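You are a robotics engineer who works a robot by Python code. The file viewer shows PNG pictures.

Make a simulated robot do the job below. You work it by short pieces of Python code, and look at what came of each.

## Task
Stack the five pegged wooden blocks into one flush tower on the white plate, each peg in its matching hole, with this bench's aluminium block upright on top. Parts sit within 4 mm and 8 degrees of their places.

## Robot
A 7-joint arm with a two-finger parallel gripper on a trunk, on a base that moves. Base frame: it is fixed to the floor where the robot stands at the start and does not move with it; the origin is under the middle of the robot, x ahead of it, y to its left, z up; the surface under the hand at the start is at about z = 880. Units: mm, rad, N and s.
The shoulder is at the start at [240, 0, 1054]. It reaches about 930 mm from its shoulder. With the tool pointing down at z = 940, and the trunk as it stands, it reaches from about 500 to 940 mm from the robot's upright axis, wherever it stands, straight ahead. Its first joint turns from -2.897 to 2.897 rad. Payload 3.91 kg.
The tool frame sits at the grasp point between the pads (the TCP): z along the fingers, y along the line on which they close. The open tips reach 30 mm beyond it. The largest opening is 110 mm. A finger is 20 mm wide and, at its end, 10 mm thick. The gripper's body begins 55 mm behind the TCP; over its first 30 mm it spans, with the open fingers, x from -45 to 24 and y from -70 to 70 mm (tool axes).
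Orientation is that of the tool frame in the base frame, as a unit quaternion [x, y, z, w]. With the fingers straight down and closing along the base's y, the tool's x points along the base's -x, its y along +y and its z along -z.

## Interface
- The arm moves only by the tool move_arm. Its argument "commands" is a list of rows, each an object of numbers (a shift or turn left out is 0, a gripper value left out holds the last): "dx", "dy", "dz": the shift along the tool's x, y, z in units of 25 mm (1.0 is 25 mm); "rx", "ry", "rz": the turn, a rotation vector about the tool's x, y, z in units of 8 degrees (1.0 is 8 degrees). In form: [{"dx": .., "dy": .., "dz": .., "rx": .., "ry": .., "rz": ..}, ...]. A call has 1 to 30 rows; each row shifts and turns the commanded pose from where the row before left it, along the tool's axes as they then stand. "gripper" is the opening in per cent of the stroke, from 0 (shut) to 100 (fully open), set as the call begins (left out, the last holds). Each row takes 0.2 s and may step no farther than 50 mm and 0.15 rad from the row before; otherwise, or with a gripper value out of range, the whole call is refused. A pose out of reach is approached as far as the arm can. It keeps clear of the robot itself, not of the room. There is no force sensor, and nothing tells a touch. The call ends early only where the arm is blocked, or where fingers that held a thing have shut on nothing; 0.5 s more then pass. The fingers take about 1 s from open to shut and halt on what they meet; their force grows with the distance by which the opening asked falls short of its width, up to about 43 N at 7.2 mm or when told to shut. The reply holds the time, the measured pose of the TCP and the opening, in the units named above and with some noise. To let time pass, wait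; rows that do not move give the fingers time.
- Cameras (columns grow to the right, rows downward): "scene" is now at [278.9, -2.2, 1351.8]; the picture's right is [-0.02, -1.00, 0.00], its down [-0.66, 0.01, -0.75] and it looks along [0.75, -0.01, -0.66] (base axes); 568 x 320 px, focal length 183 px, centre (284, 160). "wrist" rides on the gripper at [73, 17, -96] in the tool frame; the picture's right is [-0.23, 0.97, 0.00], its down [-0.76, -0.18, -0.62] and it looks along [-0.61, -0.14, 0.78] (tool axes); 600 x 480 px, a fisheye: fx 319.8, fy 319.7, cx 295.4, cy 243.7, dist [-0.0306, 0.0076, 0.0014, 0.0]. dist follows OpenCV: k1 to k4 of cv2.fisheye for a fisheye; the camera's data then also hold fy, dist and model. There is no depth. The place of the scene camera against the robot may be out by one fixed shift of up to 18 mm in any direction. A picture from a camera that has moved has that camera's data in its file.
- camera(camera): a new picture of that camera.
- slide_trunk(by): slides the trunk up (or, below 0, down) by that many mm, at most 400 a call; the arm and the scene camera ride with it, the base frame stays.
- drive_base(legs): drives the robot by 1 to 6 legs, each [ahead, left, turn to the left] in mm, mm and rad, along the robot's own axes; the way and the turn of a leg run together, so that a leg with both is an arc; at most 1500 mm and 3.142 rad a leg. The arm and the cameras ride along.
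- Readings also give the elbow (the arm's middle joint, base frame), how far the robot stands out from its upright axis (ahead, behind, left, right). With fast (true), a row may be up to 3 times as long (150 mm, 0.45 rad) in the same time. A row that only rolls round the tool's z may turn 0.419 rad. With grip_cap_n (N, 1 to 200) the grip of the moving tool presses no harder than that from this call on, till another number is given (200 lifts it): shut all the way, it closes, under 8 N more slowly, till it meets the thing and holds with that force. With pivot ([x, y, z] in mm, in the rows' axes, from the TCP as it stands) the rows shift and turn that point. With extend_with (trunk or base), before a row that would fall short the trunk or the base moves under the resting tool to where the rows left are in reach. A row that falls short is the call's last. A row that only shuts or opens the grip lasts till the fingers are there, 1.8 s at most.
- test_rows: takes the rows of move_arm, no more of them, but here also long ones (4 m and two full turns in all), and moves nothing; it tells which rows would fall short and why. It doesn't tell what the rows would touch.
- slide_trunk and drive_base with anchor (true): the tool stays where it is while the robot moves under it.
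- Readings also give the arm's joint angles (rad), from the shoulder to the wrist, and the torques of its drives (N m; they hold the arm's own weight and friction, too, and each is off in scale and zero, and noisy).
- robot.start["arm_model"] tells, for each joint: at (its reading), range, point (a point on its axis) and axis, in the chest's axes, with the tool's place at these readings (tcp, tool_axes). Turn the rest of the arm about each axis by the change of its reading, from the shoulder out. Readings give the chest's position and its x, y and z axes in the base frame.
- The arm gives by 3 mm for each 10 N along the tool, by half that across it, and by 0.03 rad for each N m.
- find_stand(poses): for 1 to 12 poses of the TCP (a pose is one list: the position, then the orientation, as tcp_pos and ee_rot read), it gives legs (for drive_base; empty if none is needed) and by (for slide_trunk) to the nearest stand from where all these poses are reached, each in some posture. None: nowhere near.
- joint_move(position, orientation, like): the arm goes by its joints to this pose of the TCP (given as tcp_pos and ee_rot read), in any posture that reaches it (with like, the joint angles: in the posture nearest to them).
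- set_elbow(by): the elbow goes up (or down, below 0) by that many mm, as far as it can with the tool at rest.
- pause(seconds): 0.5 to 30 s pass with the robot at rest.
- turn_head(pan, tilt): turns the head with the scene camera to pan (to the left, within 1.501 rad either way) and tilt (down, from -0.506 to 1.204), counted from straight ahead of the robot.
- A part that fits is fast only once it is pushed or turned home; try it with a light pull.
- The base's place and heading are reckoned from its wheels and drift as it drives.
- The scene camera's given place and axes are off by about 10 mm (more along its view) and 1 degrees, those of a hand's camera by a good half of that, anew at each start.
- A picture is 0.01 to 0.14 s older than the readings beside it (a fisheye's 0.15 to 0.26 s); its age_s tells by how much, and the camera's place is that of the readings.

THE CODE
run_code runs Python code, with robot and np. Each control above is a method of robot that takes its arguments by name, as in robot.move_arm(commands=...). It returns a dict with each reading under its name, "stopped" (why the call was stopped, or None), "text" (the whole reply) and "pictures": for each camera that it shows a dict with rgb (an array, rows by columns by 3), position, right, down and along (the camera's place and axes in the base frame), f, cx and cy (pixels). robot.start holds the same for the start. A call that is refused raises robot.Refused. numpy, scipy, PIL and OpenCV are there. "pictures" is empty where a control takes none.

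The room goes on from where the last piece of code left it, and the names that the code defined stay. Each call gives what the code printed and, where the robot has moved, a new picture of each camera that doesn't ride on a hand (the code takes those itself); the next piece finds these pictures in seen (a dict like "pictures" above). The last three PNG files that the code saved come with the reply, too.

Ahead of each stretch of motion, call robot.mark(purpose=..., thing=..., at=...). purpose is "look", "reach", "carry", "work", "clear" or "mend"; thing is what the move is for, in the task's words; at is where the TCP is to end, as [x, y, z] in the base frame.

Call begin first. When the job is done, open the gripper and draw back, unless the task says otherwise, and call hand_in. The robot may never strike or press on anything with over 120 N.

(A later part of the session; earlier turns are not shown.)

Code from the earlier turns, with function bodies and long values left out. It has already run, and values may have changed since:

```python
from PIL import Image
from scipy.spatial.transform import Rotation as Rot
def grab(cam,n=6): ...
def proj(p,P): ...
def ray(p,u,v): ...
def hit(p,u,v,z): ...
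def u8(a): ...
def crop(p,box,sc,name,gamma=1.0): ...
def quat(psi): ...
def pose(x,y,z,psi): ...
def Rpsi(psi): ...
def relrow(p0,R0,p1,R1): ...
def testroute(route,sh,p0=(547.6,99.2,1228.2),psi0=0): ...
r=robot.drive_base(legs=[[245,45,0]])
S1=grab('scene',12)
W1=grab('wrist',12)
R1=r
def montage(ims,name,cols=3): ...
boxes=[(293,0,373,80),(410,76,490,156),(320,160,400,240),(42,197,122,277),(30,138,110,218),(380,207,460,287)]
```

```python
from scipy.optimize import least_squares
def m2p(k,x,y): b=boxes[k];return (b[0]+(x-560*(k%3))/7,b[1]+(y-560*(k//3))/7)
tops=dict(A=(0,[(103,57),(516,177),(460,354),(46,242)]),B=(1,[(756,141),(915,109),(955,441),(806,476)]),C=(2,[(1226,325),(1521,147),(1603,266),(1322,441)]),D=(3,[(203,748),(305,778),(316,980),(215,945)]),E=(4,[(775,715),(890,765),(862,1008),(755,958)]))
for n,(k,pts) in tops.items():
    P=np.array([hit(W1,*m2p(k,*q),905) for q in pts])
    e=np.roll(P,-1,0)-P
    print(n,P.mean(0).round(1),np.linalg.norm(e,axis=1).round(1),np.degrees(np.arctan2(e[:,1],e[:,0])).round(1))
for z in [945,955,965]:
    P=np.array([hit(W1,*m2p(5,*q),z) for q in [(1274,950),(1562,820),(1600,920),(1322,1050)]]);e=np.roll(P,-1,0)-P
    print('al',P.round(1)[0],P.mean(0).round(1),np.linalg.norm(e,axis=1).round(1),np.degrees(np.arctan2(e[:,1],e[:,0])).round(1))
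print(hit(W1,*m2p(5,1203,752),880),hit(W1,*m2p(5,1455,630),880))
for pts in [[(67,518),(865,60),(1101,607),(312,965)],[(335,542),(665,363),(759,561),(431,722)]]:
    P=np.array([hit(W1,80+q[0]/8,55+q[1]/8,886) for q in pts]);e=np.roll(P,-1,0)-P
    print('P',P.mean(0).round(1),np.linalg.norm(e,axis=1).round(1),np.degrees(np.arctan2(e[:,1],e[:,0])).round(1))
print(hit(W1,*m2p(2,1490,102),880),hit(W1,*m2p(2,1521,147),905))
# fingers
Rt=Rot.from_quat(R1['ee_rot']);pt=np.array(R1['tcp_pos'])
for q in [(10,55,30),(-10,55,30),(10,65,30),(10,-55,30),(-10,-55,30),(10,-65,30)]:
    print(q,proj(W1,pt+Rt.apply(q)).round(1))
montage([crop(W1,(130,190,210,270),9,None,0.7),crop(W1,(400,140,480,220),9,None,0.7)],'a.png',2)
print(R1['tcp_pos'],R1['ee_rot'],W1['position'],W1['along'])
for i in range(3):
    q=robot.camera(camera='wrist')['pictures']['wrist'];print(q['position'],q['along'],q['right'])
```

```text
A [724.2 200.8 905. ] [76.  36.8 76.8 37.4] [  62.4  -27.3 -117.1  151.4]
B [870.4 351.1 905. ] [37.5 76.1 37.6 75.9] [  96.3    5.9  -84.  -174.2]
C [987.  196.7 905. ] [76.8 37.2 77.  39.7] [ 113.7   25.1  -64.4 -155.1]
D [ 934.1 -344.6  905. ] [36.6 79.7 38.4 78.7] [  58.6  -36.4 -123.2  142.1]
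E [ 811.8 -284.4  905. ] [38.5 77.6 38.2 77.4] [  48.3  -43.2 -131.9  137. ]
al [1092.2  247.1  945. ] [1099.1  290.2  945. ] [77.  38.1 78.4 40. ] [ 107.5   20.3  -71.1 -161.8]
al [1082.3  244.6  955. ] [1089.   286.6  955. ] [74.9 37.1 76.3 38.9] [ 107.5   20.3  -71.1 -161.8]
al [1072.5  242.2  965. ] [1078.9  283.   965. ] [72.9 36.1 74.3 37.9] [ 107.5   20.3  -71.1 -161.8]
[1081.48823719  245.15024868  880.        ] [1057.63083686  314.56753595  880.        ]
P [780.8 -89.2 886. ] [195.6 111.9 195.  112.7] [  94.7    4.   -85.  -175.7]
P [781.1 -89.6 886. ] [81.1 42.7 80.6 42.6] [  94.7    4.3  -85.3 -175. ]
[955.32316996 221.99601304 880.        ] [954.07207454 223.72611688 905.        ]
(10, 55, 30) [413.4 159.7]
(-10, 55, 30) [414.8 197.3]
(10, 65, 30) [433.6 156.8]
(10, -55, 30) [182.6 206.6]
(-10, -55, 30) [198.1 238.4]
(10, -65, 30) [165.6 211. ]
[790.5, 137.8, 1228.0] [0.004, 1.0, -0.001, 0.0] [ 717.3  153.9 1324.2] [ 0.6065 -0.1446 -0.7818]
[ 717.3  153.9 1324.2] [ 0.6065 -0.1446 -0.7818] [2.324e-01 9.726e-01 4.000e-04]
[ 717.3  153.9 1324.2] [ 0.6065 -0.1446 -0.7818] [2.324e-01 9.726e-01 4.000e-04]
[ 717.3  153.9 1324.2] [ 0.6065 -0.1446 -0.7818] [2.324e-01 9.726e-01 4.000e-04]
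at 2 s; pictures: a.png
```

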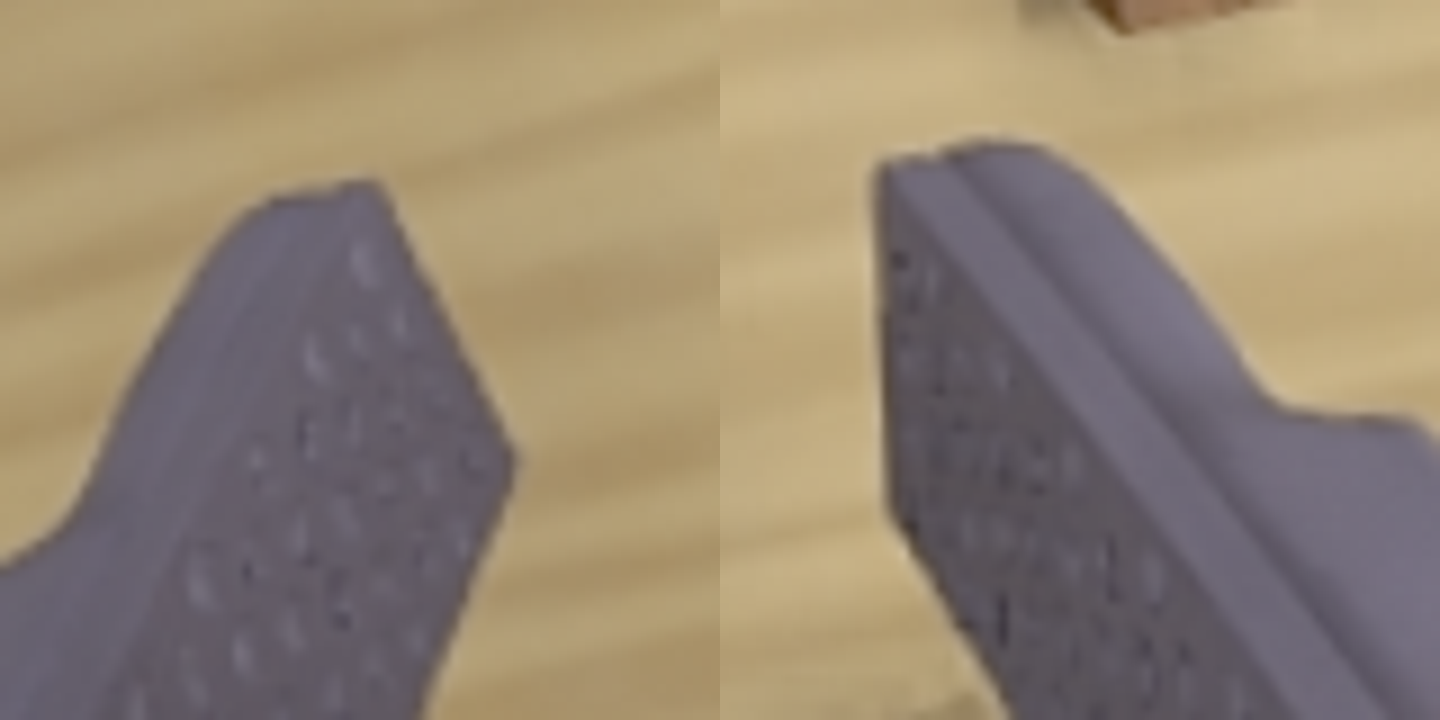

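```python
STATE=dict(p=np.array(R1['tcp_pos'],float),R=Rot.from_quat(R1['ee_rot']),psi=-0.46,last=R1)
def psi_of(R):
    y=R.apply([0,1,0]);return np.degrees(np.arctan2(-y[0],y[1]))
def path_pts(p0,wps,rad):
    P=[np.array(p0,float)]+[np.array(w,float) for w in wps];out=[P[0]]
    for i in range(1,len(P)-1):
        a,b,c=P[i-1],P[i],P[i+1];la=np.linalg.norm(b-a);lc=np.linalg.norm(c-b)
        ra=min(rad,la*0.5);rc=min(rad,lc*0.5)
        s=b+(a-b)/la*ra;e=b+(c-b)/lc*rc
        for t in np.linspace(0,1,15): out.append((1-t)**2*s+2*t*(1-t)*b+t*t*e)
    out.append(P[-1]);out=np.array(out)
    return out,np.r_[0,np.cumsum(np.linalg.norm(np.diff(out,axis=0),axis=1))]
def ease(t,a=0.22):
    t=np.clip(t,0,1);v=1/(1-a)
    return np.where(t<a,v*t*t/(2*a),np.where(t>1-a,1-v*(1-t)**2/(2*a),v*(t-a/2)))
def plan(wps,psi,step=42,rad=50,turn_after=0,turn_before=0,nmin=2,tilt=None):
    p0,R0,psi0=STATE['p'],STATE['R'],STATE['psi']
    pts,s=path_pts(p0,wps,rad);Lp=s[-1]
    res0=(R0*Rpsi(psi0).inv()).as_rotvec();res1=np.zeros(3) if tilt is None else np.array(tilt)
    for n in range(nmin,31):
        t=np.arange(n+1)/n;ss=ease(t)*Lp
        P=np.stack([np.interp(ss,s,pts[:,k]) for k in range(3)],1)
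        t0=np.interp(turn_after,ss,t) if turn_after>0 else 0;t1=np.interp(Lp-turn_before,ss,t) if turn_before>0 else 1
        f=ease((t-t0)/(t1-t0),0.15);ps=psi0+(psi-psi0)*f
        if np.max(np.diff(ss))<=step and np.max(np.abs(np.diff(ps)))<=8.4: break
    Rs=[Rot.from_rotvec(res0*(1-f[i])+res1*f[i])*Rpsi(ps[i]) for i in range(n+1)]
    return [relrow(P[i],Rs[i],P[i+1],Rs[i+1]) for i in range(n)],P,Rs
def report(r):
    Rm=Rot.from_quat(r['ee_rot'])
    print('t',r['clock'],'stopped',r['stopped'],'tcp',r['tcp_pos'],'err',(np.array(r['tcp_pos'])-STATE['p']).round(1),'roterr deg',np.degrees((Rm*STATE['R'].inv()).as_rotvec()).round(2),'width',r['width'])
    print('  q',r['joint angles'],'tau',r['joint torques'],'elbow',r['elbow'],'chest',r['chest position'],r['robot x, y, heading'])
def goto(wps,psi,gripper=None,cap=None,test=True,**kw):
    rows,P,Rs=plan(wps,psi,**kw)
    if test:
        t=robot.test_rows(commands=rows)['text']
        if 'every row is in reach' not in t: print('NOT MOVED',t);return None
    a=dict(commands=rows)
    if gripper is not None: a['gripper']=gripper
    if cap is not None: a['grip_cap_n']=cap
    r=robot.move_arm(**a)
    STATE.update(p=P[-1],R=Rs[-1],psi=psi,last=r);print(len(rows),'rows');report(r)
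    return r
V={}
def view(name,n=6,show=True):
    p=grab('wrist',n);r=STATE['last'];p['tcp']=np.array(r['tcp_pos'],float);p['q']=np.array(r['ee_rot']);p['width']=r['width'];p['cmd']=STATE['p'].copy();p['psi']=STATE['psi'];p['r']={k:v for k,v in r.items() if k!='pictures'};V[name]=p
    if show: crop(p,(0,0,600,400),2,'w_'+name+'.png',0.85)
    return p
view('v1',12,False)
robot.mark(purpose='reach',thing='wooden block with the square hole',at=[987,197,915])
r=goto([(945,184,1105)],-140)
print(r['pictures'].keys())
view('v2');
```

```text
20 rows
t 6.4 stopped None tcp [944.4, 185.1, 1104.9] err [-0.6  1.1 -0.1] roterr deg [0.07 0.15 0.13] width 109.9
  q [0.613, 2.04, -1.328, 1.621, -1.077, 1.763, 0.408] tau [0.31, 15.84, 8.51, -3.11, 0.13, -0.06, 0.0] elbow [761.1, -113.5, 1225.5] chest [383.2, 41.7, 1054.4] [243.2, 39.7, -0.008]
dict_keys([])
at 6 s; pictures: scene, w_v2.png
```

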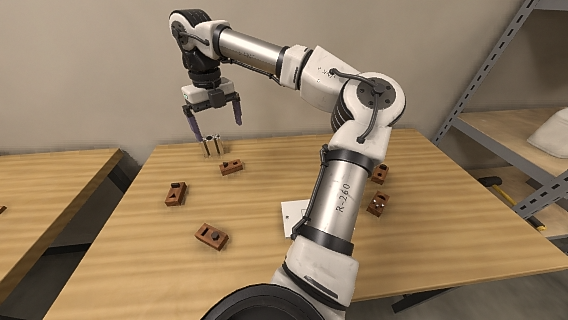

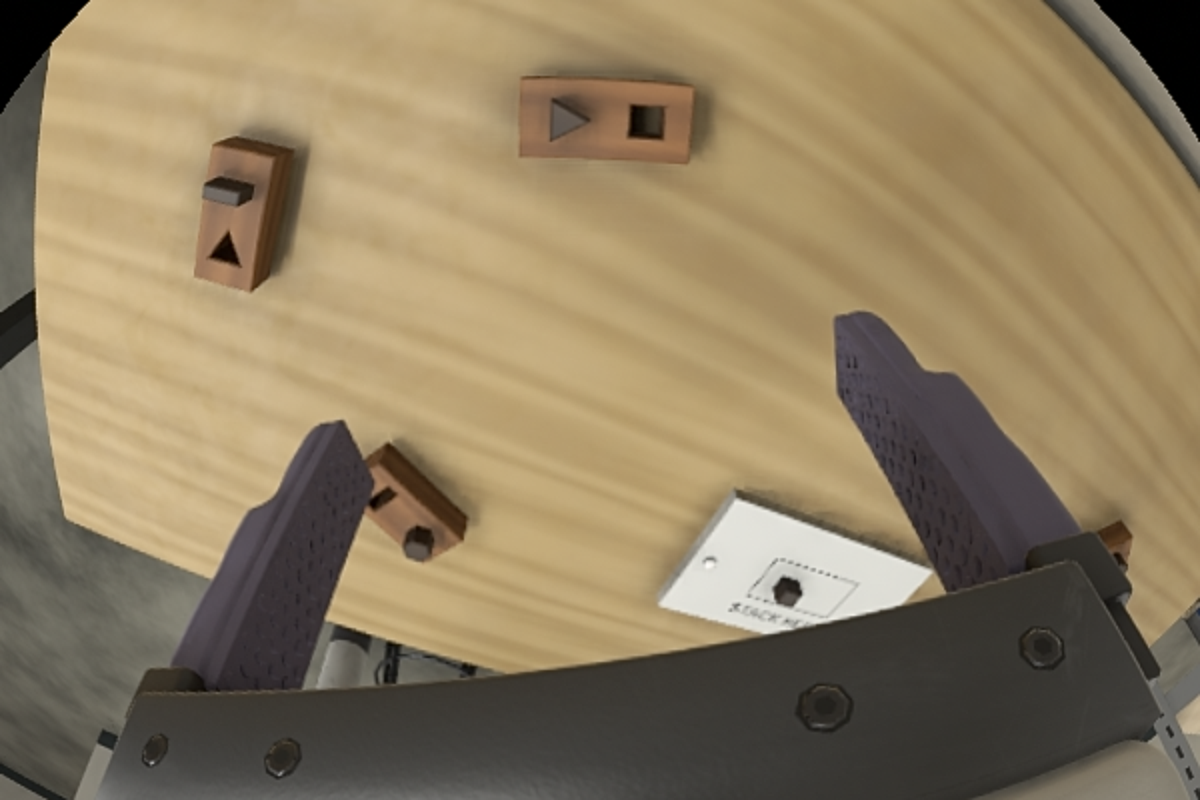

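```python
from scipy.ndimage import map_coordinates, gaussian_filter1d
from PIL import ImageDraw
def camR(p):
    M=np.stack([p['right'],p['down'],p['along']],1);U,_,Vt=np.linalg.svd(M);return U@Vt
def handeye():
    ts=[];Rs=[]
    for p in V.values():
        Rt=Rot.from_quat(p['q']);ts.append(Rt.inv().apply(p['position']-p['tcp']));Rs.append((Rt.inv()*Rot.from_matrix(camR(p))).as_quat())
    return np.mean(ts,0),Rot.from_quat(Rs).mean().as_matrix(),np.array(ts)
HT,HR,ts=handeye();print(ts.round(2),HR.T.round(4))
PAR=dict(cam=np.array([0,0,6.,0,0,0]),zt=np.array([880.]),dim=np.array([76,38,25.]),pdim=np.array([195,112,6.]),adim=np.array([76,38,74.]),
 A=np.array([724.2,200.8,-117.3]),B=np.array([870.4,351.1,5.9]),C=np.array([987,196.7,114.6]),D=np.array([934.1,-344.6,-37]),E=np.array([811.8,-284.4,137]),P=np.array([780.8,-89.2,94.8]),al=np.array([1089,287,108.]),fing=np.array([0,10.,30.]))
PRI=dict(cam=(np.zeros(6),np.array([5,5,8,.6,.6,.6])),zt=(np.array([880.]),np.array([5.])),fing=(np.array([0,10.,30.]),np.array([.5,.5,.5])))
def Rz(a):
    a=np.radians(a);return np.array([[np.cos(a),-np.sin(a),0],[np.sin(a),np.cos(a),0],[0,0,1]])
def rv(v): return Rot.from_rotvec(np.radians(v)).as_matrix()
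def frames(vn,Q):
    p=V[vn]
    if 'R0' not in p: p['R0']=camR(p)
    d=Q.get('d_'+vn,np.zeros(6));Rg=rv(d[3:])@p['R0'];tg=p['position']+d[:3]
    Rt=Rg@HR.T;tt=tg-Rt@HT
    Rc=Rg@rv(Q['cam'][3:]);tc=tg+Rg@Q['cam'][:3]
    c=dict(position=tc,right=Rc[:,0],down=Rc[:,1],along=Rc[:,2],f=p['f'],fy=p['fy'],cx=p['cx'],cy=p['cy'],dist=p['dist'],model='fisheye',rgb=p['rgb'])
    return c,Rt,tt
FL=np.diag([-1.,1,-1])
ORDER=['C','B','A','D','E','al']
def objbox(o,Q,Rt=None,tt=None,vn=None):
    # returns R, origin (bottom centre), dims
    b=o.split('_')[0]
    if b in('f+','f-'):
        s=1 if b=='f+' else -1;f=Q['fing']
        return Rt@FL,tt+Rt@np.array([0,s*(V[vn]['width']/2+f[0]+1.5),f[2]]),np.array([2*f[1],3,60.])
    dim=Q['pdim'] if b=='P' else Q['adim'] if b=='al' else Q['dim'];q=Q[o]
    if '_h' in o: return Rt@FL@rv([q[4],q[5],0])@Rz(q[2]),tt+Rt@FL@np.array([q[0],q[1],q[3]]),dim
    z=Q['zt'][0]
    if '_s' in o: z+=Q['pdim'][2]+ORDER.index(b)*Q['dim'][2]
    if len(q)==6: return rv([q[4],q[5],0])@Rz(q[2]),np.array([q[0],q[1],z+q[3]]),dim
    return Rz(q[2]),np.array([q[0],q[1],z]),dim
def raybox(c,P,R,t,lo,hi):
    o=(c-t)@R;d=(P-t)@R-o
    with np.errstate(divide='ignore',invalid='ignore'):
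        t1=(lo-o)/d;t2=(hi-o)/d
    tn=np.minimum(t1,t2).max(-1);tf=np.maximum(t1,t2).min(-1)
    return (tn<tf)&(tn<0.999)&(tf>0)
EDG=[]
for ax in range(3):
    o1,o2=[k for k in range(3) if k!=ax]
    for s1 in(-1,1):
        for s2 in(-1,1): EDG.append((ax,o1,s1,o2,s2))
SEE={}
def unit2w(U,R,t,dim): return (U*dim/2+np.array([0,0,dim[2]/2]))@R.T+t
def measure(vn,Q,rng=4,thr=5):
    c,Rt,tt=frames(vn,Q);img=V[vn]['rgb'];out={};w=V[vn]['width']/2
    occ=[('body',Rt,tt,np.array([-45,-75,-120.]),np.array([24,75,-52.]))]
    for s,nm in((1,'f+'),(-1,'f-')):
        a,b=sorted([s*(w-1.0),s*(w+12)]);occ.append((nm,Rt,tt,np.array([-12,a,-60.]),np.array([12,b,32.])))
        a,b=sorted([s*(w-1.0),s*(w+21)]);occ.append((nm,Rt,tt,np.array([-12,a,-60.]),np.array([12,b,4.])))
    for o in SEE[vn]:
        if o[0]=='f':continue
        R,t,dim=objbox(o,Q,Rt,tt,vn);m=1.0
        if o!='P': occ.append((o,R,t,np.array([-dim[0]/2-m,-dim[1]/2-m,-0.5]),np.array([dim[0]/2+m,dim[1]/2+m,dim[2]+m])))
        if o[0]=='E': occ.append(('peg',R,t,np.array([3,-15,dim[2]+.5]),np.array([33,15,dim[2]+19])))
        elif o[:2]!='al': occ.append(('peg',R,t,np.array([7,-13,dim[2]+.5]),np.array([28,13,dim[2]+15])))
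    for o in SEE[vn]:
        R,t,dim=objbox(o,Q,Rt,tt,vn);cl=((c['position']-t)@R-np.array([0,0,dim[2]/2]))/(dim/2);res=[]
        for ax,o1,s1,o2,s2 in EDG:
            f1=cl[o1]*s1>1;f2=cl[o2]*s2>1
            if not(f1 or f2):continue
            if o[0]=='f':
                si=-1 if o=='f+' else 1
                if not((ax==0 and s1==si and s2==-1) or (ax==2 and s2==si and s1==1)):continue
            def UU(tv,a=s1,b=s2):
                U=np.zeros((len(tv),3));U[:,ax]=tv;U[:,o1]=a;U[:,o2]=b;return U
            e=proj(c,unit2w(UU([-1,1]),R,t,dim));ln=np.linalg.norm(e[1]-e[0])
            if ln<9:continue
            tv=np.linspace(-1+7/ln,1-7/ln,max(2,int(ln/4)));U=UU(tv);Pw=unit2w(U,R,t,dim);uv=proj(c,Pw)
            tg=proj(c,unit2w(UU(tv+.01),R,t,dim))-uv;tg/=np.linalg.norm(tg,axis=1)[:,None];nr=np.stack([-tg[:,1],tg[:,0]],1)
            ok=(uv[:,0]>6)&(uv[:,0]<594)&(uv[:,1]>6)&(uv[:,1]<400)&(np.hypot(uv[:,0]-295,uv[:,1]-243)<335)
            wd=np.full(len(tv),99.)
            if f1: wd=np.minimum(wd,np.abs(((proj(c,unit2w(UU(tv,s1,-s2),R,t,dim))-uv)*nr).sum(1)))
            if f2: wd=np.minimum(wd,np.abs(((proj(c,unit2w(UU(tv,-s1,s2),R,t,dim))-uv)*nr).sum(1)))
            if o=='P':
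                if not(o2==2 and s2==1): ok&=wd>4
            elif f1 and f2: ok&=wd>4
            for nm,Ro,to,lo,hi in occ:
                if nm==o: continue
                if '_s' in o and '_s' in nm: ok&=~raybox(c['position'],Pw,Ro,to,lo+[2,2,1],hi-[2,2,2])
                else: ok&=~raybox(c['position'],Pw,Ro,to,lo,hi)
            if '_s' in o and o2==2:
                k=ORDER.index(o.split('_')[0])
                if s2==-1 and k>0: continue
                if s2==1 and k<5 and any(x.startswith(ORDER[k+1]+'_s') for x in SEE[vn]): continue
            if o[:2]=='al' and not ALFIT: continue
            for i in np.where(ok)[0]:
                rg=min(rng,max(wd[i]*0.55,2.0)) if (f1 and f2 and o!='P') else rng
                ss=np.arange(-rg-1.5,rg+1.51,.25)
                pts=uv[i]+ss[:,None,None]*nr[i]+np.arange(-2,2.1,1)[None,:,None]*tg[i]-0.5
                pr=np.stack([map_coordinates(img[...,k],[pts[...,1],pts[...,0]],order=1,mode='nearest').mean(1) for k in range(3)],1)
                g=np.linalg.norm(gaussian_filter1d(pr,2.2,axis=0,order=1,mode='nearest'),axis=1)*4
                sc=g*np.exp(-.5*(ss/(rg*0.9))**2);pk=np.r_[False,(g[1:-1]>g[:-2])&(g[1:-1]>=g[2:]),False]&(np.abs(ss)<=rg)
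                if not pk.any():continue
                j=np.argmax(sc*pk)
                if g[j]<thr:continue
                dj=.5*(g[j-1]-g[j+1])/(g[j-1]-2*g[j]+g[j+1])
                res.append(np.r_[U[i],uv[i]+nr[i]*(ss[j]+dj*.25),nr[i],min(1,g[j]/20)])
        if res: out[o]=np.array(res)
    return out
ALFIT=False
DS=np.array([.5,.5,.4,.06,.06,.06])
def fit(views,free,rngs=(8,5,3,2),dview=True,verbose=True,only=None):
    keys=list(free)
    if dview:
        for vn in views:
            PAR.setdefault('d_'+vn,np.zeros(6));PRI['d_'+vn]=(np.zeros(6),DS);keys.append('d_'+vn)
    sz=np.cumsum([0]+[len(PAR[k]) for k in keys])
    def un(x):
        Q=dict(PAR)
        for i,k in enumerate(keys):Q[k]=x[sz[i]:sz[i+1]]
        return Q
    for rg in rngs:
        M={vn:{o:m for o,m in measure(vn,PAR,rg).items() if only is None or o in only} for vn in views};x0=np.concatenate([PAR[k] for k in keys]).astype(float)
        def F(x,det=False):
            Q=un(x);rs=[];dd={}
            for vn in views:
                c,Rt,tt=frames(vn,Q)
                for o,m in M[vn].items():
                    e=((proj(c,unit2w(m[:,:3],*objbox(o,Q,Rt,tt,vn)))-m[:,3:5])*m[:,5:7]).sum(1);dd[vn,o]=e
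                    e=e/0.4;rs.append(np.sign(e)*np.sqrt(np.log1p(e*e/(rg/2)**2))*(rg/2)*m[:,7]*0.7)
            for k in keys:
                if k in PRI: rs.append((Q[k]-PRI[k][0])/PRI[k][1])
            rs.append((x-x0)/30)
            return dd if det else np.concatenate(rs)
        so=least_squares(lambda d:F(x0+d),np.zeros_like(x0),method='lm',max_nfev=15*len(x0));PAR.update(un(x0+so.x))
    if verbose:
        sd=np.sqrt(np.diag(np.linalg.inv(so.jac.T@so.jac)))
        for i,k in enumerate(keys):
            if k[:2]!='d_' or k[2:] in views[-3:]: print(k,PAR[k].round(2),'+-',sd[sz[i]:sz[i+1]].round(2))
        print({f'{a}:{b}':(len(e),round(float(np.median(np.abs(e))),2)) for (a,b),e in F(x0+so.x,True).items() if a in views[-3:]})
    return M
def overlay(vn,name,box=(0,0,600,380),sc=2.5,gamma=0.8):
    im=crop(V[vn],box,sc,None,gamma);d=ImageDraw.Draw(im);c,Rt,tt=frames(vn,PAR)
    for o in SEE[vn]:
        R,t,dim=objbox(o,PAR,Rt,tt,vn);cl=((c['position']-t)@R-np.array([0,0,dim[2]/2]))/(dim/2)
        for ax,o1,s1,o2,s2 in EDG:
            if not(cl[o1]*s1>1 or cl[o2]*s2>1):continue
            U=np.zeros((12,3));U[:,ax]=np.linspace(-1,1,12);U[:,o1]=s1;U[:,o2]=s2
            d.line([tuple(q) for q in (proj(c,unit2w(U,R,t,dim))-box[:2])*sc],fill=(0,255,0))
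    for o,m in measure(vn,PAR,2).items():
        for q in (m[:,3:5]-box[:2])*sc: d.ellipse([q[0]-1,q[1]-1,q[0]+1,q[1]+1],fill=(255,0,0))
    im.save(name)
np.set_printoptions(suppress=True,linewidth=160)
SEE['v1']=['A','B','C','D','E','P','al','f+','f-'];SEE['v2']=['A','B','C','P','f+','f-']
overlay('v2','o0.png')
fit(['v1','v2'],['cam','zt','dim','pdim','A','B','C','D','E','P','fing'],rngs=(9,7,5,3,2))
overlay('v1','o1.png');overlay('v2','o2.png')
```

```text
[[ 73.33  15.32 -96.23]
 [ 71.81  17.62 -94.93]] [[-0.2258  0.9742 -0.0016]
 [-0.7623 -0.1777 -0.6224]
 [-0.6066 -0.1393  0.7827]]
cam [ 0.39 -0.41  6.89  0.39  0.2   0.13] +- [0.31 0.55 1.14 0.11 0.1  0.06]
zt [875.19] +- [1.74]
dim [76.44 37.68 23.58] +- [0.42 0.25 0.33]
pdim [190.93 110.01  11.79] +- [0.93 0.53 0.38]
A [ 725.57  203.97 -117.39] +- [0.85 0.63 0.35]
B [872.45 353.3    5.06] +- [0.61 1.17 0.33]
C [987.98 197.36 115.1 ] +- [0.7  0.61 0.3 ]
D [ 932.2  -336.8   -36.18] +- [1.21 2.21 1.36]
E [ 810.46 -278.73  137.92] +- [0.98 1.99 0.74]
P [779.66 -81.35  94.41] +- [0.72 1.14 0.15]
fing [ 0.79  9.65 29.93] +- [0.42 0.46 0.5 ]
d_v1 [-0.26  0.2  -0.4   0.07  0.05 -0.17] +- [0.49 0.47 0.37 0.06 0.06 0.05]
d_v2 [ 0.26 -0.2   0.43  0.01  0.03  0.19] +- [0.49 0.47 0.37 0.06 0.06 0.05]
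{'v1:A': (41, 0.12), 'v1:B': (45, 0.15), 'v1:C': (40, 0.19), 'v1:D': (26, 0.15), 'v1:E': (37, 0.11), 'v1:P': (88, 0.08), 'v1:f+': (33, 0.13), 'v1:f-': (31, 0.07), 'v2:A': (43, 0.16), 'v2:B': (60, 0.18), 'v2:C': (59, 0.23), 'v2:P': (78, 0.16), 'v2:f+': (33, 0.12), 'v2:f-': (31, 0.09)}
at 6 s; pictures: o0.png, o1.png, o2.png
```

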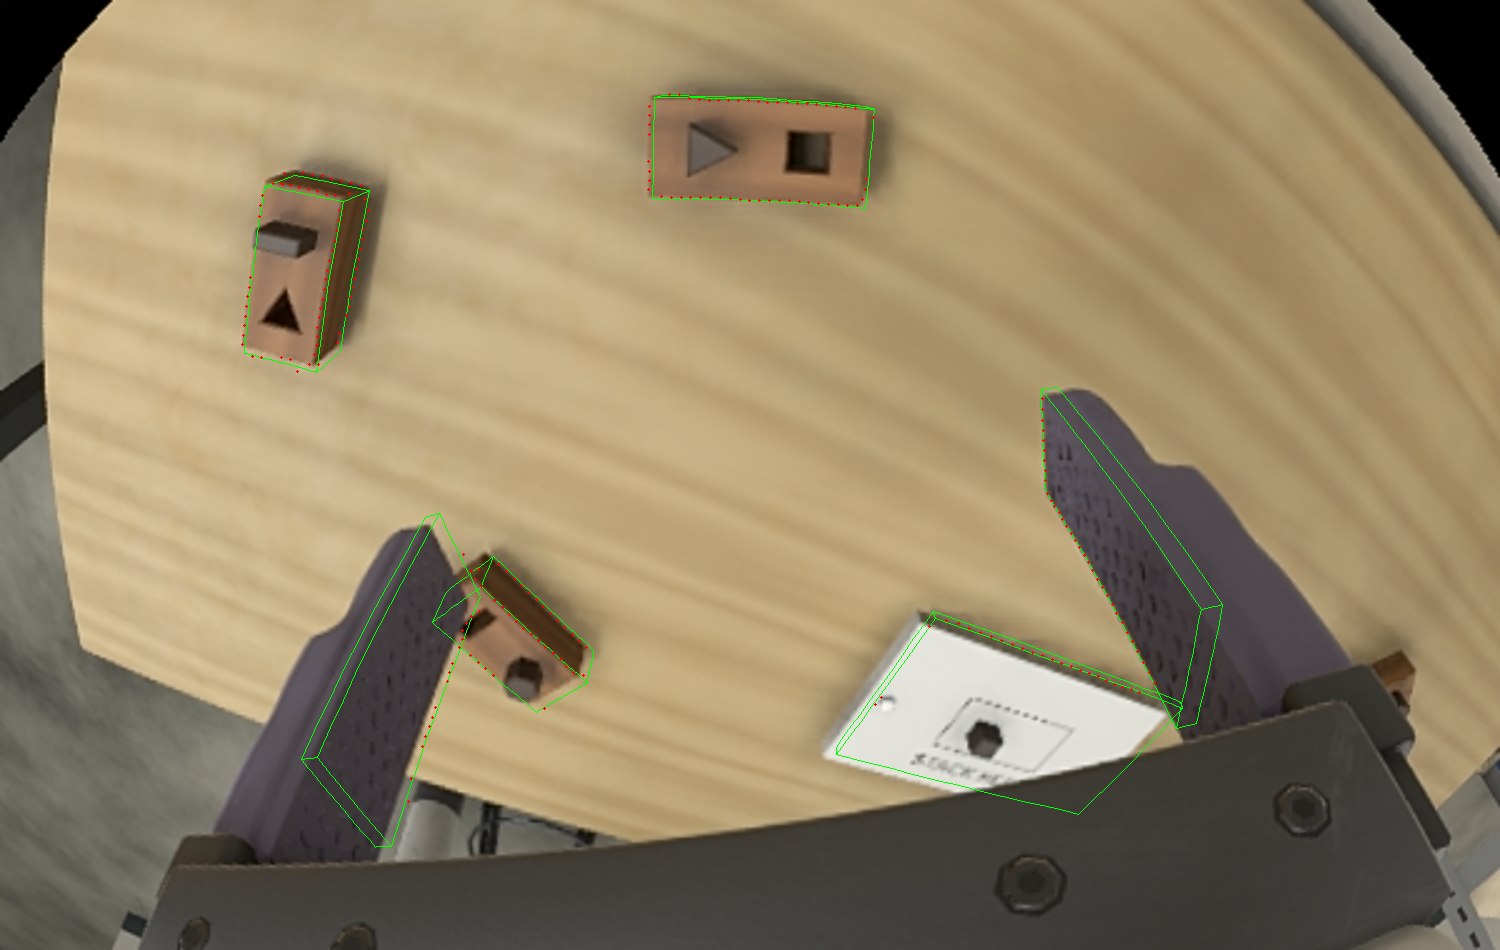

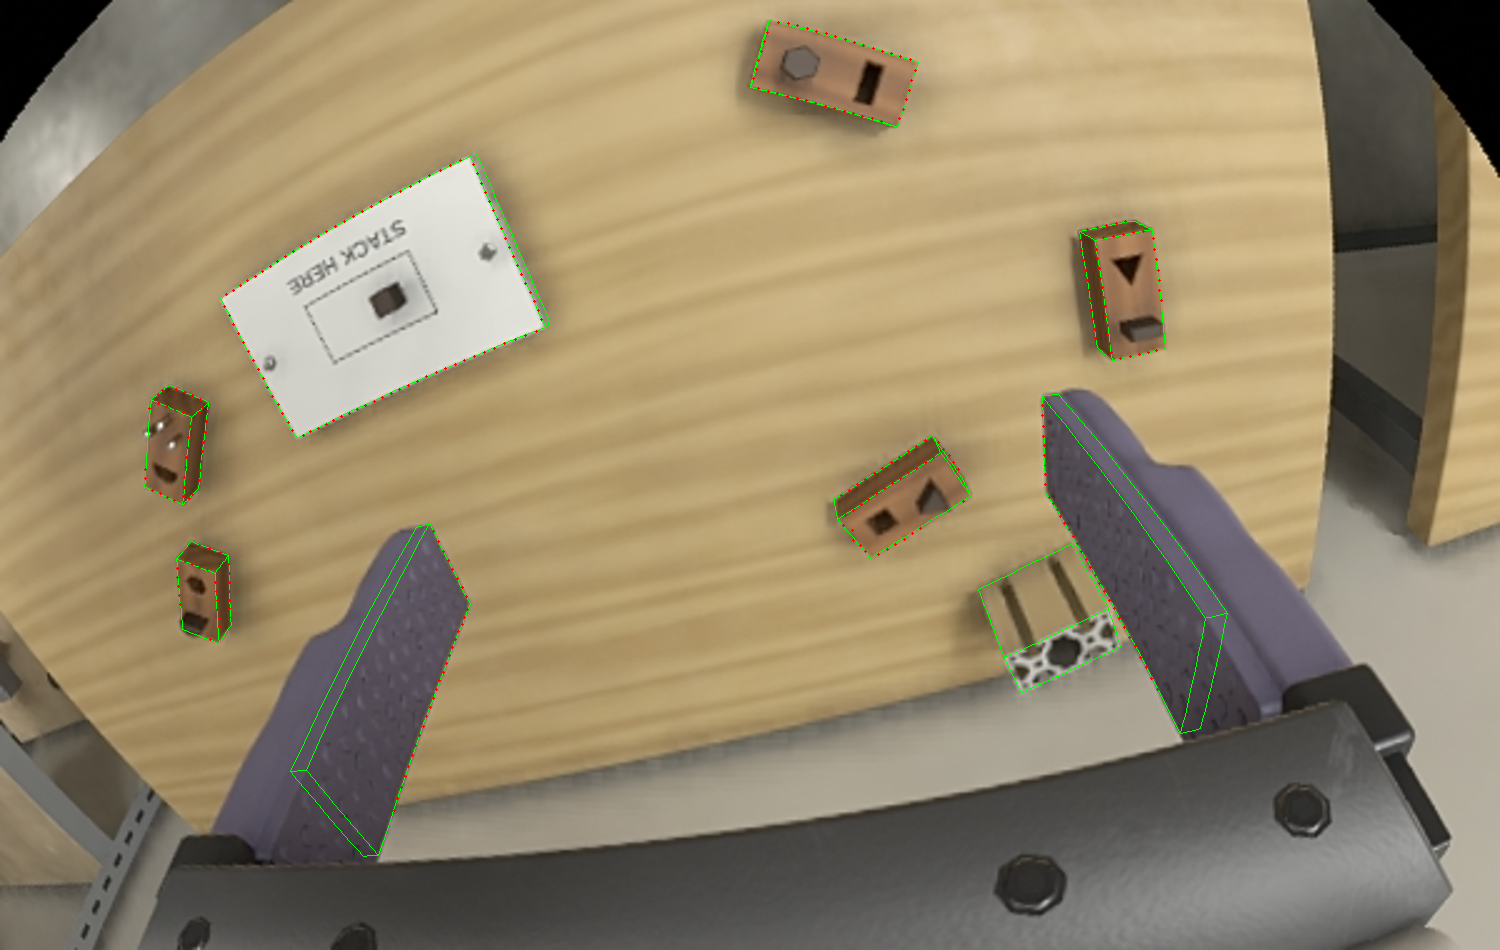

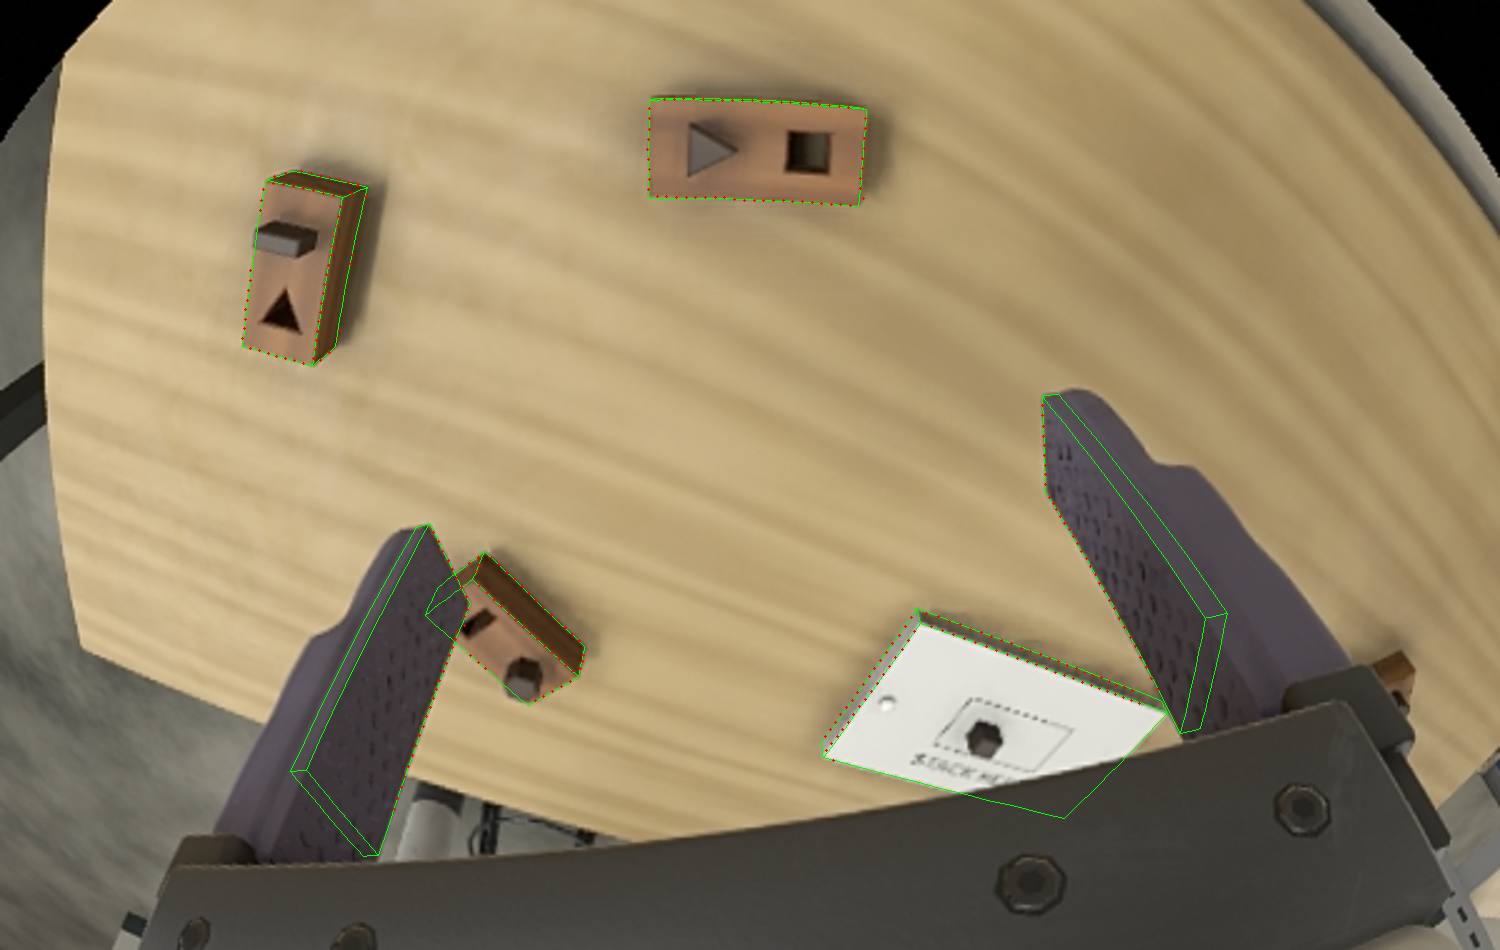

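```python
r=goto([(985,196.5,1020),(988,197.4,960)],-154.9)
view('v3',show=False);SEE['v3']=['C','f+','f-']
HT_,HR_,ts=handeye();print(ts.round(2))
for k,p in V.items():
    Rt=Rpsi(p['psi']);print(k,Rt.inv().apply(p['position']-p['cmd']).round(2),np.degrees(Rot.from_matrix(Rt.inv().as_matrix()@camR(p)@HR.T).as_rotvec()).round(2),np.degrees(Rot.from_matrix(Rot.from_quat(p['q']).inv().as_matrix()@camR(p)@HR.T).as_rotvec()).round(2))
overlay('v3','o0.png')
```

```text
5 rows
t 8.0 stopped None tcp [989.2, 197.4, 958.0] err [ 1.2  0.  -2. ] roterr deg [-0.11 -0.02  0.31] width 109.9
  q [0.539, 1.885, -1.583, 1.648, -1.258, 1.536, 0.651] tau [0.9, 18.15, 9.66, -1.8, 0.11, 0.01, -0.05] elbow [795.9, -107.1, 1165.5] chest [383.2, 41.6, 1054.4] [243.2, 39.7, -0.008]
[[ 73.33  15.32 -96.23]
 [ 71.81  17.62 -94.93]
 [ 71.18  16.19 -96.4 ]]
v1 [ 73.33  15.51 -96.2 ] [ 0.09 -0.06 -0.07] [-0.03 -0.06 -0.07]
v2 [ 72.21  16.47 -94.7 ] [ 0.17 -0.01 -0.06] [0.03 0.06 0.07]
v3 [ 72.39  16.13 -94.4 ] [ 0.08 -0.07 -0.16] [ 0.2  -0.05  0.15]
at 8 s; pictures: scene, o0.png
```

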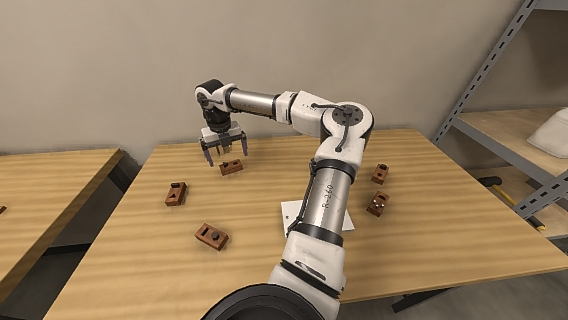

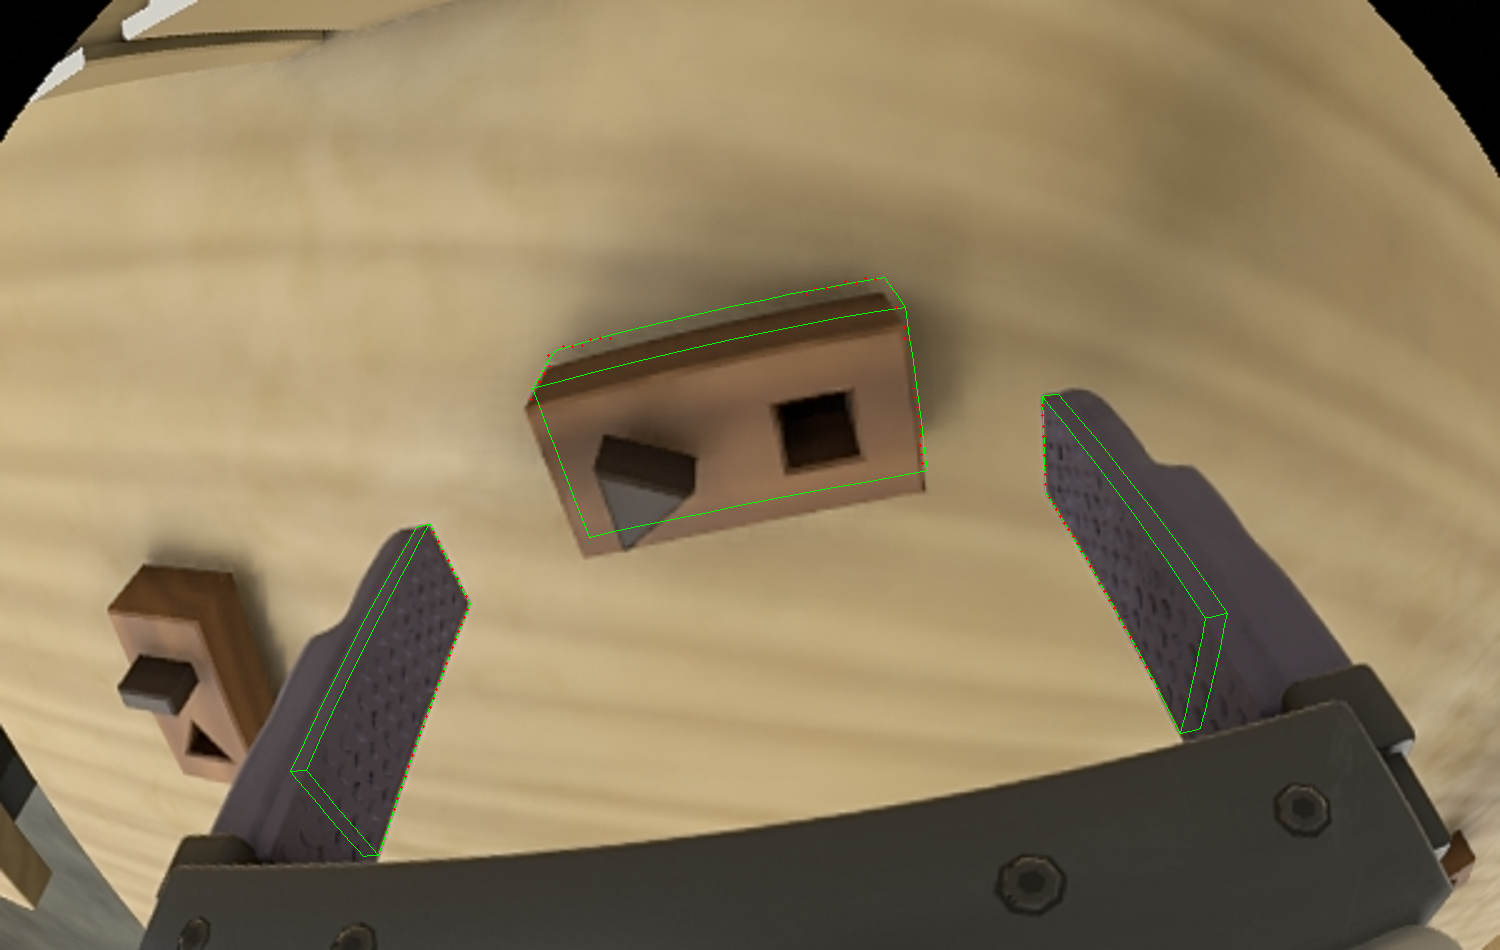

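```python
SEE['v3']=['C','B','f+','f-']
PAR['d_v3']=np.array([4.2,1.8,0,0,0,0])
DS=np.array([.7,.7,.7,.1,.1,.1])
fit(['v1','v2','v3'],['cam','zt','dim','pdim','A','B','C','D','E','P','fing'],rngs=(7,5,3,2))
overlay('v3','o1.png')
```

```text
cam [ 0.8  -0.91  8.1   0.13  0.08  0.2 ] +- [0.28 0.52 1.09 0.08 0.1  0.05]
zt [881.27] +- [1.24]
dim [75.32 37.52 23.06] +- [0.3  0.17 0.2 ]
pdim [188.23 108.6   11.11] +- [0.78 0.43 0.35]
A [ 727.46  203.1  -117.56] +- [0.79 0.66 0.35]
B [872.13 349.76   4.93] +- [0.65 0.88 0.27]
C [986.14 197.4  115.03] +- [0.62 0.56 0.14]
D [ 930.75 -330.27  -36.21] +- [1.19 1.93 1.43]
E [ 810.61 -272.39  137.68] +- [1.02 1.69 0.75]
P [780.72 -77.89  94.37] +- [0.77 1.03 0.14]
fing [ 0.41  9.86 29.98] +- [0.41 0.46 0.5 ]
d_v1 [-0.23  0.6  -0.77  0.1   0.07 -0.12] +- [0.67 0.6  0.61 0.08 0.08 0.07]
d_v2 [-0.44 -0.02  0.99  0.01  0.12  0.4 ] +- [0.54 0.54 0.48 0.08 0.08 0.06]
d_v3 [ 0.67 -0.58 -0.25  0.02 -0.05 -0.2 ] +- [0.55 0.51 0.6  0.08 0.09 0.07]
{'v1:A': (42, 0.17), 'v1:B': (45, 0.1), 'v1:C': (40, 0.16), 'v1:D': (26, 0.11), 'v1:E': (37, 0.1), 'v1:P': (88, 0.04), 'v1:f+': (34, 0.07), 'v1:f-': (34, 0.06), 'v2:A': (43, 0.13), 'v2:B': (59, 0.19), 'v2:C': (59, 0.35), 'v2:P': (73, 0.08), 'v2:f+': (34, 0.07), 'v2:f-': (34, 0.06), 'v3:C': (134, 0.1), 'v3:B': (46, 0.15), 'v3:f+': (34, 0.07), 'v3:f-': (34, 0.05)}
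at 8 s; pictures: o1.png
```

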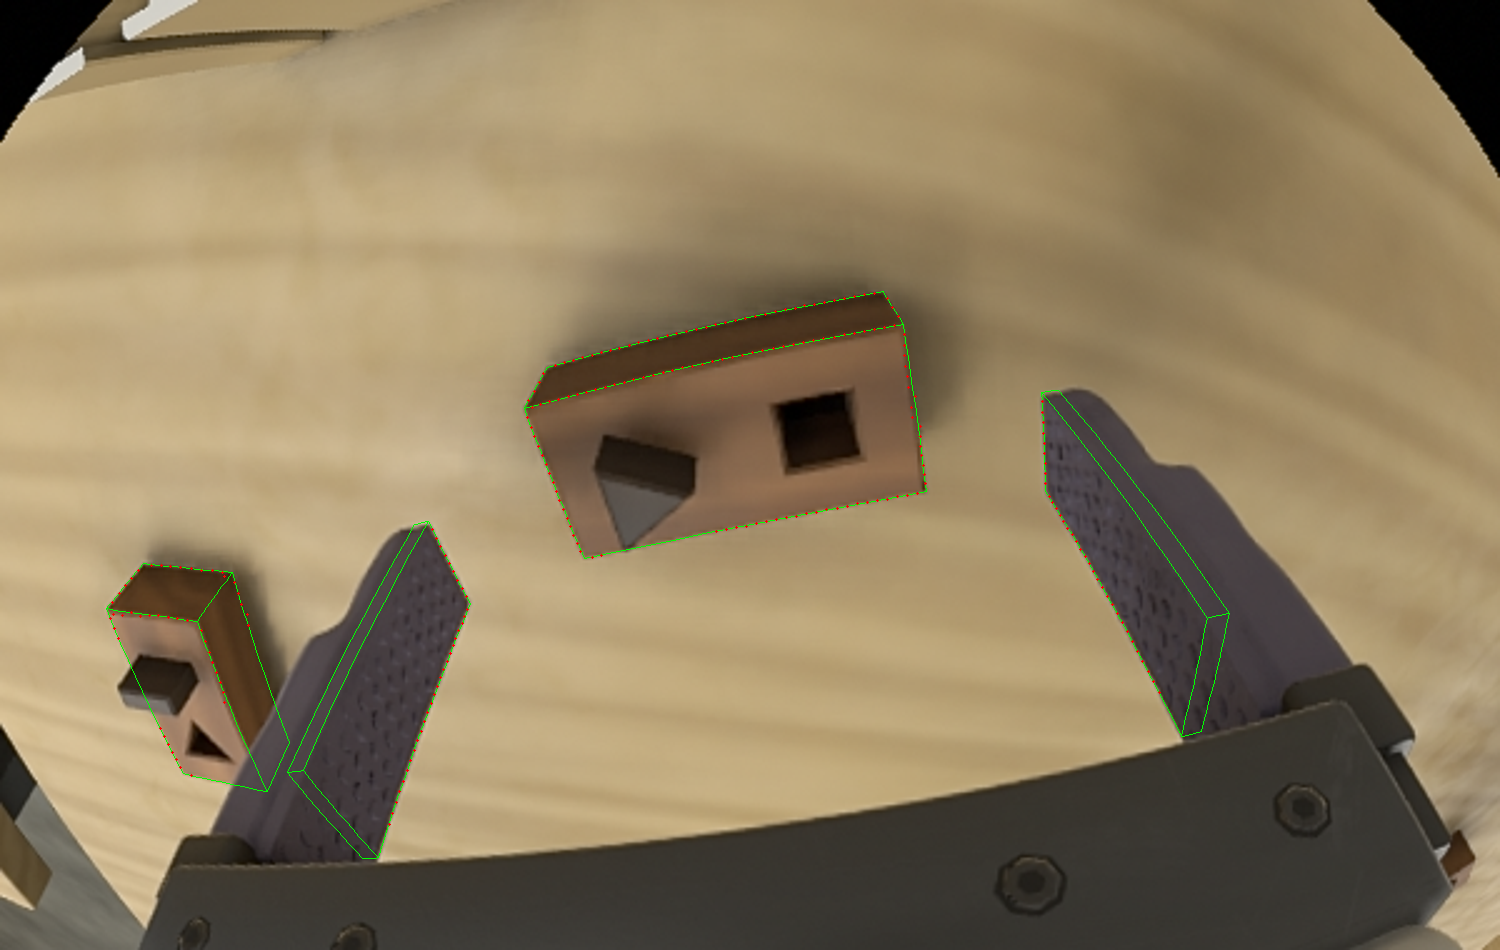

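```python
DS=np.array([.7,.7,.7,.12,.12,.25])
ALLV=['v1','v2','v3'];GLOB=['cam','zt','dim','pdim','A','B','C','D','E','P','fing']
fit(ALLV,GLOB,rngs=(2,))
def wrap(a): return (a+180)%360-180
def grasp_target(o,vn,h=36):
    c,Rt,tt=frames(vn,PAR);q=PAR[o];pe=psi_of(Rot.from_matrix(Rt))
    dpsi=(q[2]+90-pe+90)%180-90
    return STATE['p']+np.array([q[0],q[1],PAR['zt'][0]+h])-tt,STATE['psi']+dpsi
def grip(g,cap=None):
    a=dict(commands=[dict(dx=0.0)],gripper=g)
    if cap: a['grip_cap_n']=cap
    r=robot.move_arm(**a);STATE['last']=r;report(r);return r
p,ps=grasp_target('C','v3');print(p,ps)
if np.linalg.norm(p-[986,197,918])<5:
    goto([p],ps,step=20)
    view('v4',show=False);SEE['v4']=['C','f+','f-']
    overlay('v4','o0.png')
```

```text
cam [ 0.87 -0.88  8.32  0.14  0.05  0.2 ] +- [0.3  0.52 1.1  0.09 0.1  0.05]
zt [881.05] +- [1.25]
dim [75.29 37.45 23.13] +- [0.3  0.17 0.2 ]
pdim [188.39 108.73  10.96] +- [0.8  0.43 0.35]
A [ 727.42  202.62 -117.44] +- [0.8  0.8  0.36]
B [871.88 349.57   5.06] +- [0.72 0.92 0.28]
C [985.99 197.36 115.04] +- [0.64 0.58 0.18]
D [ 931.45 -330.66  -36.19] +- [1.56 2.03 1.43]
E [ 811.2  -272.91  137.77] +- [1.32 1.8  0.75]
P [781.1  -78.45  94.45] +- [0.92 1.13 0.17]
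fing [ 0.32  9.88 29.98] +- [0.41 0.46 0.5 ]
d_v1 [-0.13  0.38 -0.67  0.08  0.08 -0.03] +- [0.67 0.63 0.61 0.09 0.1  0.13]
d_v2 [-0.39  0.29  0.97 -0.02  0.13  0.55] +- [0.54 0.55 0.48 0.09 0.09 0.13]
d_v3 [ 0.52 -0.67 -0.32  0.06 -0.07 -0.19] +- [0.56 0.54 0.6  0.09 0.1  0.13]
{'v1:A': (42, 0.17), 'v1:B': (46, 0.08), 'v1:C': (40, 0.17), 'v1:D': (26, 0.11), 'v1:E': (37, 0.1), 'v1:P': (88, 0.04), 'v1:f+': (34, 0.07), 'v1:f-': (34, 0.07), 'v2:A': (43, 0.14), 'v2:B': (59, 0.16), 'v2:C': (59, 0.34), 'v2:P': (74, 0.08), 'v2:f+': (34, 0.07), 'v2:f-': (34, 0.06), 'v3:C': (134, 0.09), 'v3:B': (46, 0.08), 'v3:f+': (34, 0.06), 'v3:f-': (34, 0.05)}
[985.83586098 197.59310195 918.53754024] -154.9321680905082
3 rows
t 8.9 stopped None tcp [986.2, 198.6, 916.8] err [ 0.4  1.  -1.7] roterr deg [-0.11 -0.02  0.34] width 109.9
  q [0.539, 1.838, -1.637, 1.684, -1.311, 1.478, 0.674] tau [0.59, 17.69, 9.45, -1.72, 0.06, -0.06, 0.05] elbow [801.3, -109.4, 1147.0] chest [383.3, 41.6, 1054.4] [243.2, 39.7, -0.008]
at 9 s; pictures: scene, o0.png
```

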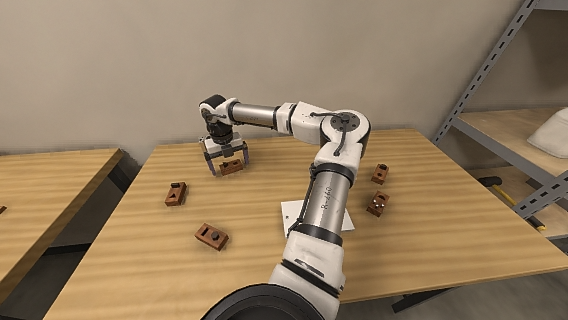

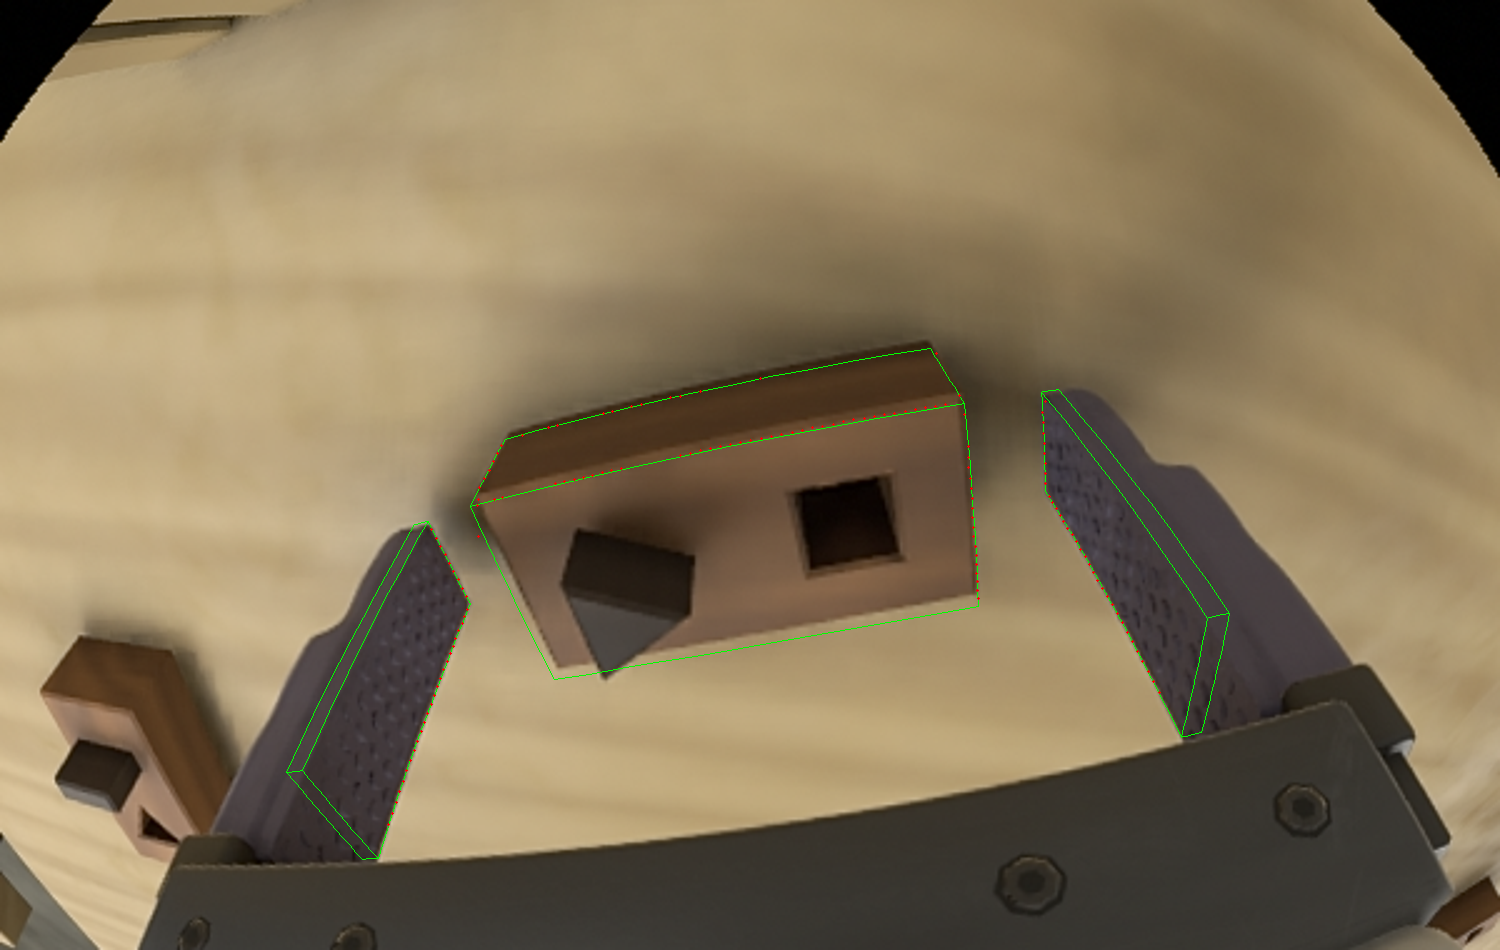

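```python
fr=[robot.camera(camera='wrist')['pictures']['wrist'] for i in range(4)]
print([(f['age_s'],f['position']) for f in fr],V['v4']['position'])
b=(170,120,410,290)
montage([crop(V['v4'],b,3.4,None,.8),crop(fr[0],b,3.4,None,.8),crop(fr[3],b,3.4,None,.8),crop(dict(rgb=128+3*(fr[3]['rgb']-V['v4']['rgb'])),b,3.4,None)],'a.png',2)
```

```text
[(0.168, array([1059.3,  213.7, 1013.1])), (0.168, array([1059.3,  213.7, 1013.1])), (0.168, array([1059.3,  213.7, 1013.1])), (0.168, array([1059.3,  213.7, 1013.1]))] [1059.3  213.7 1013.1]
at 9 s; pictures: a.png
```

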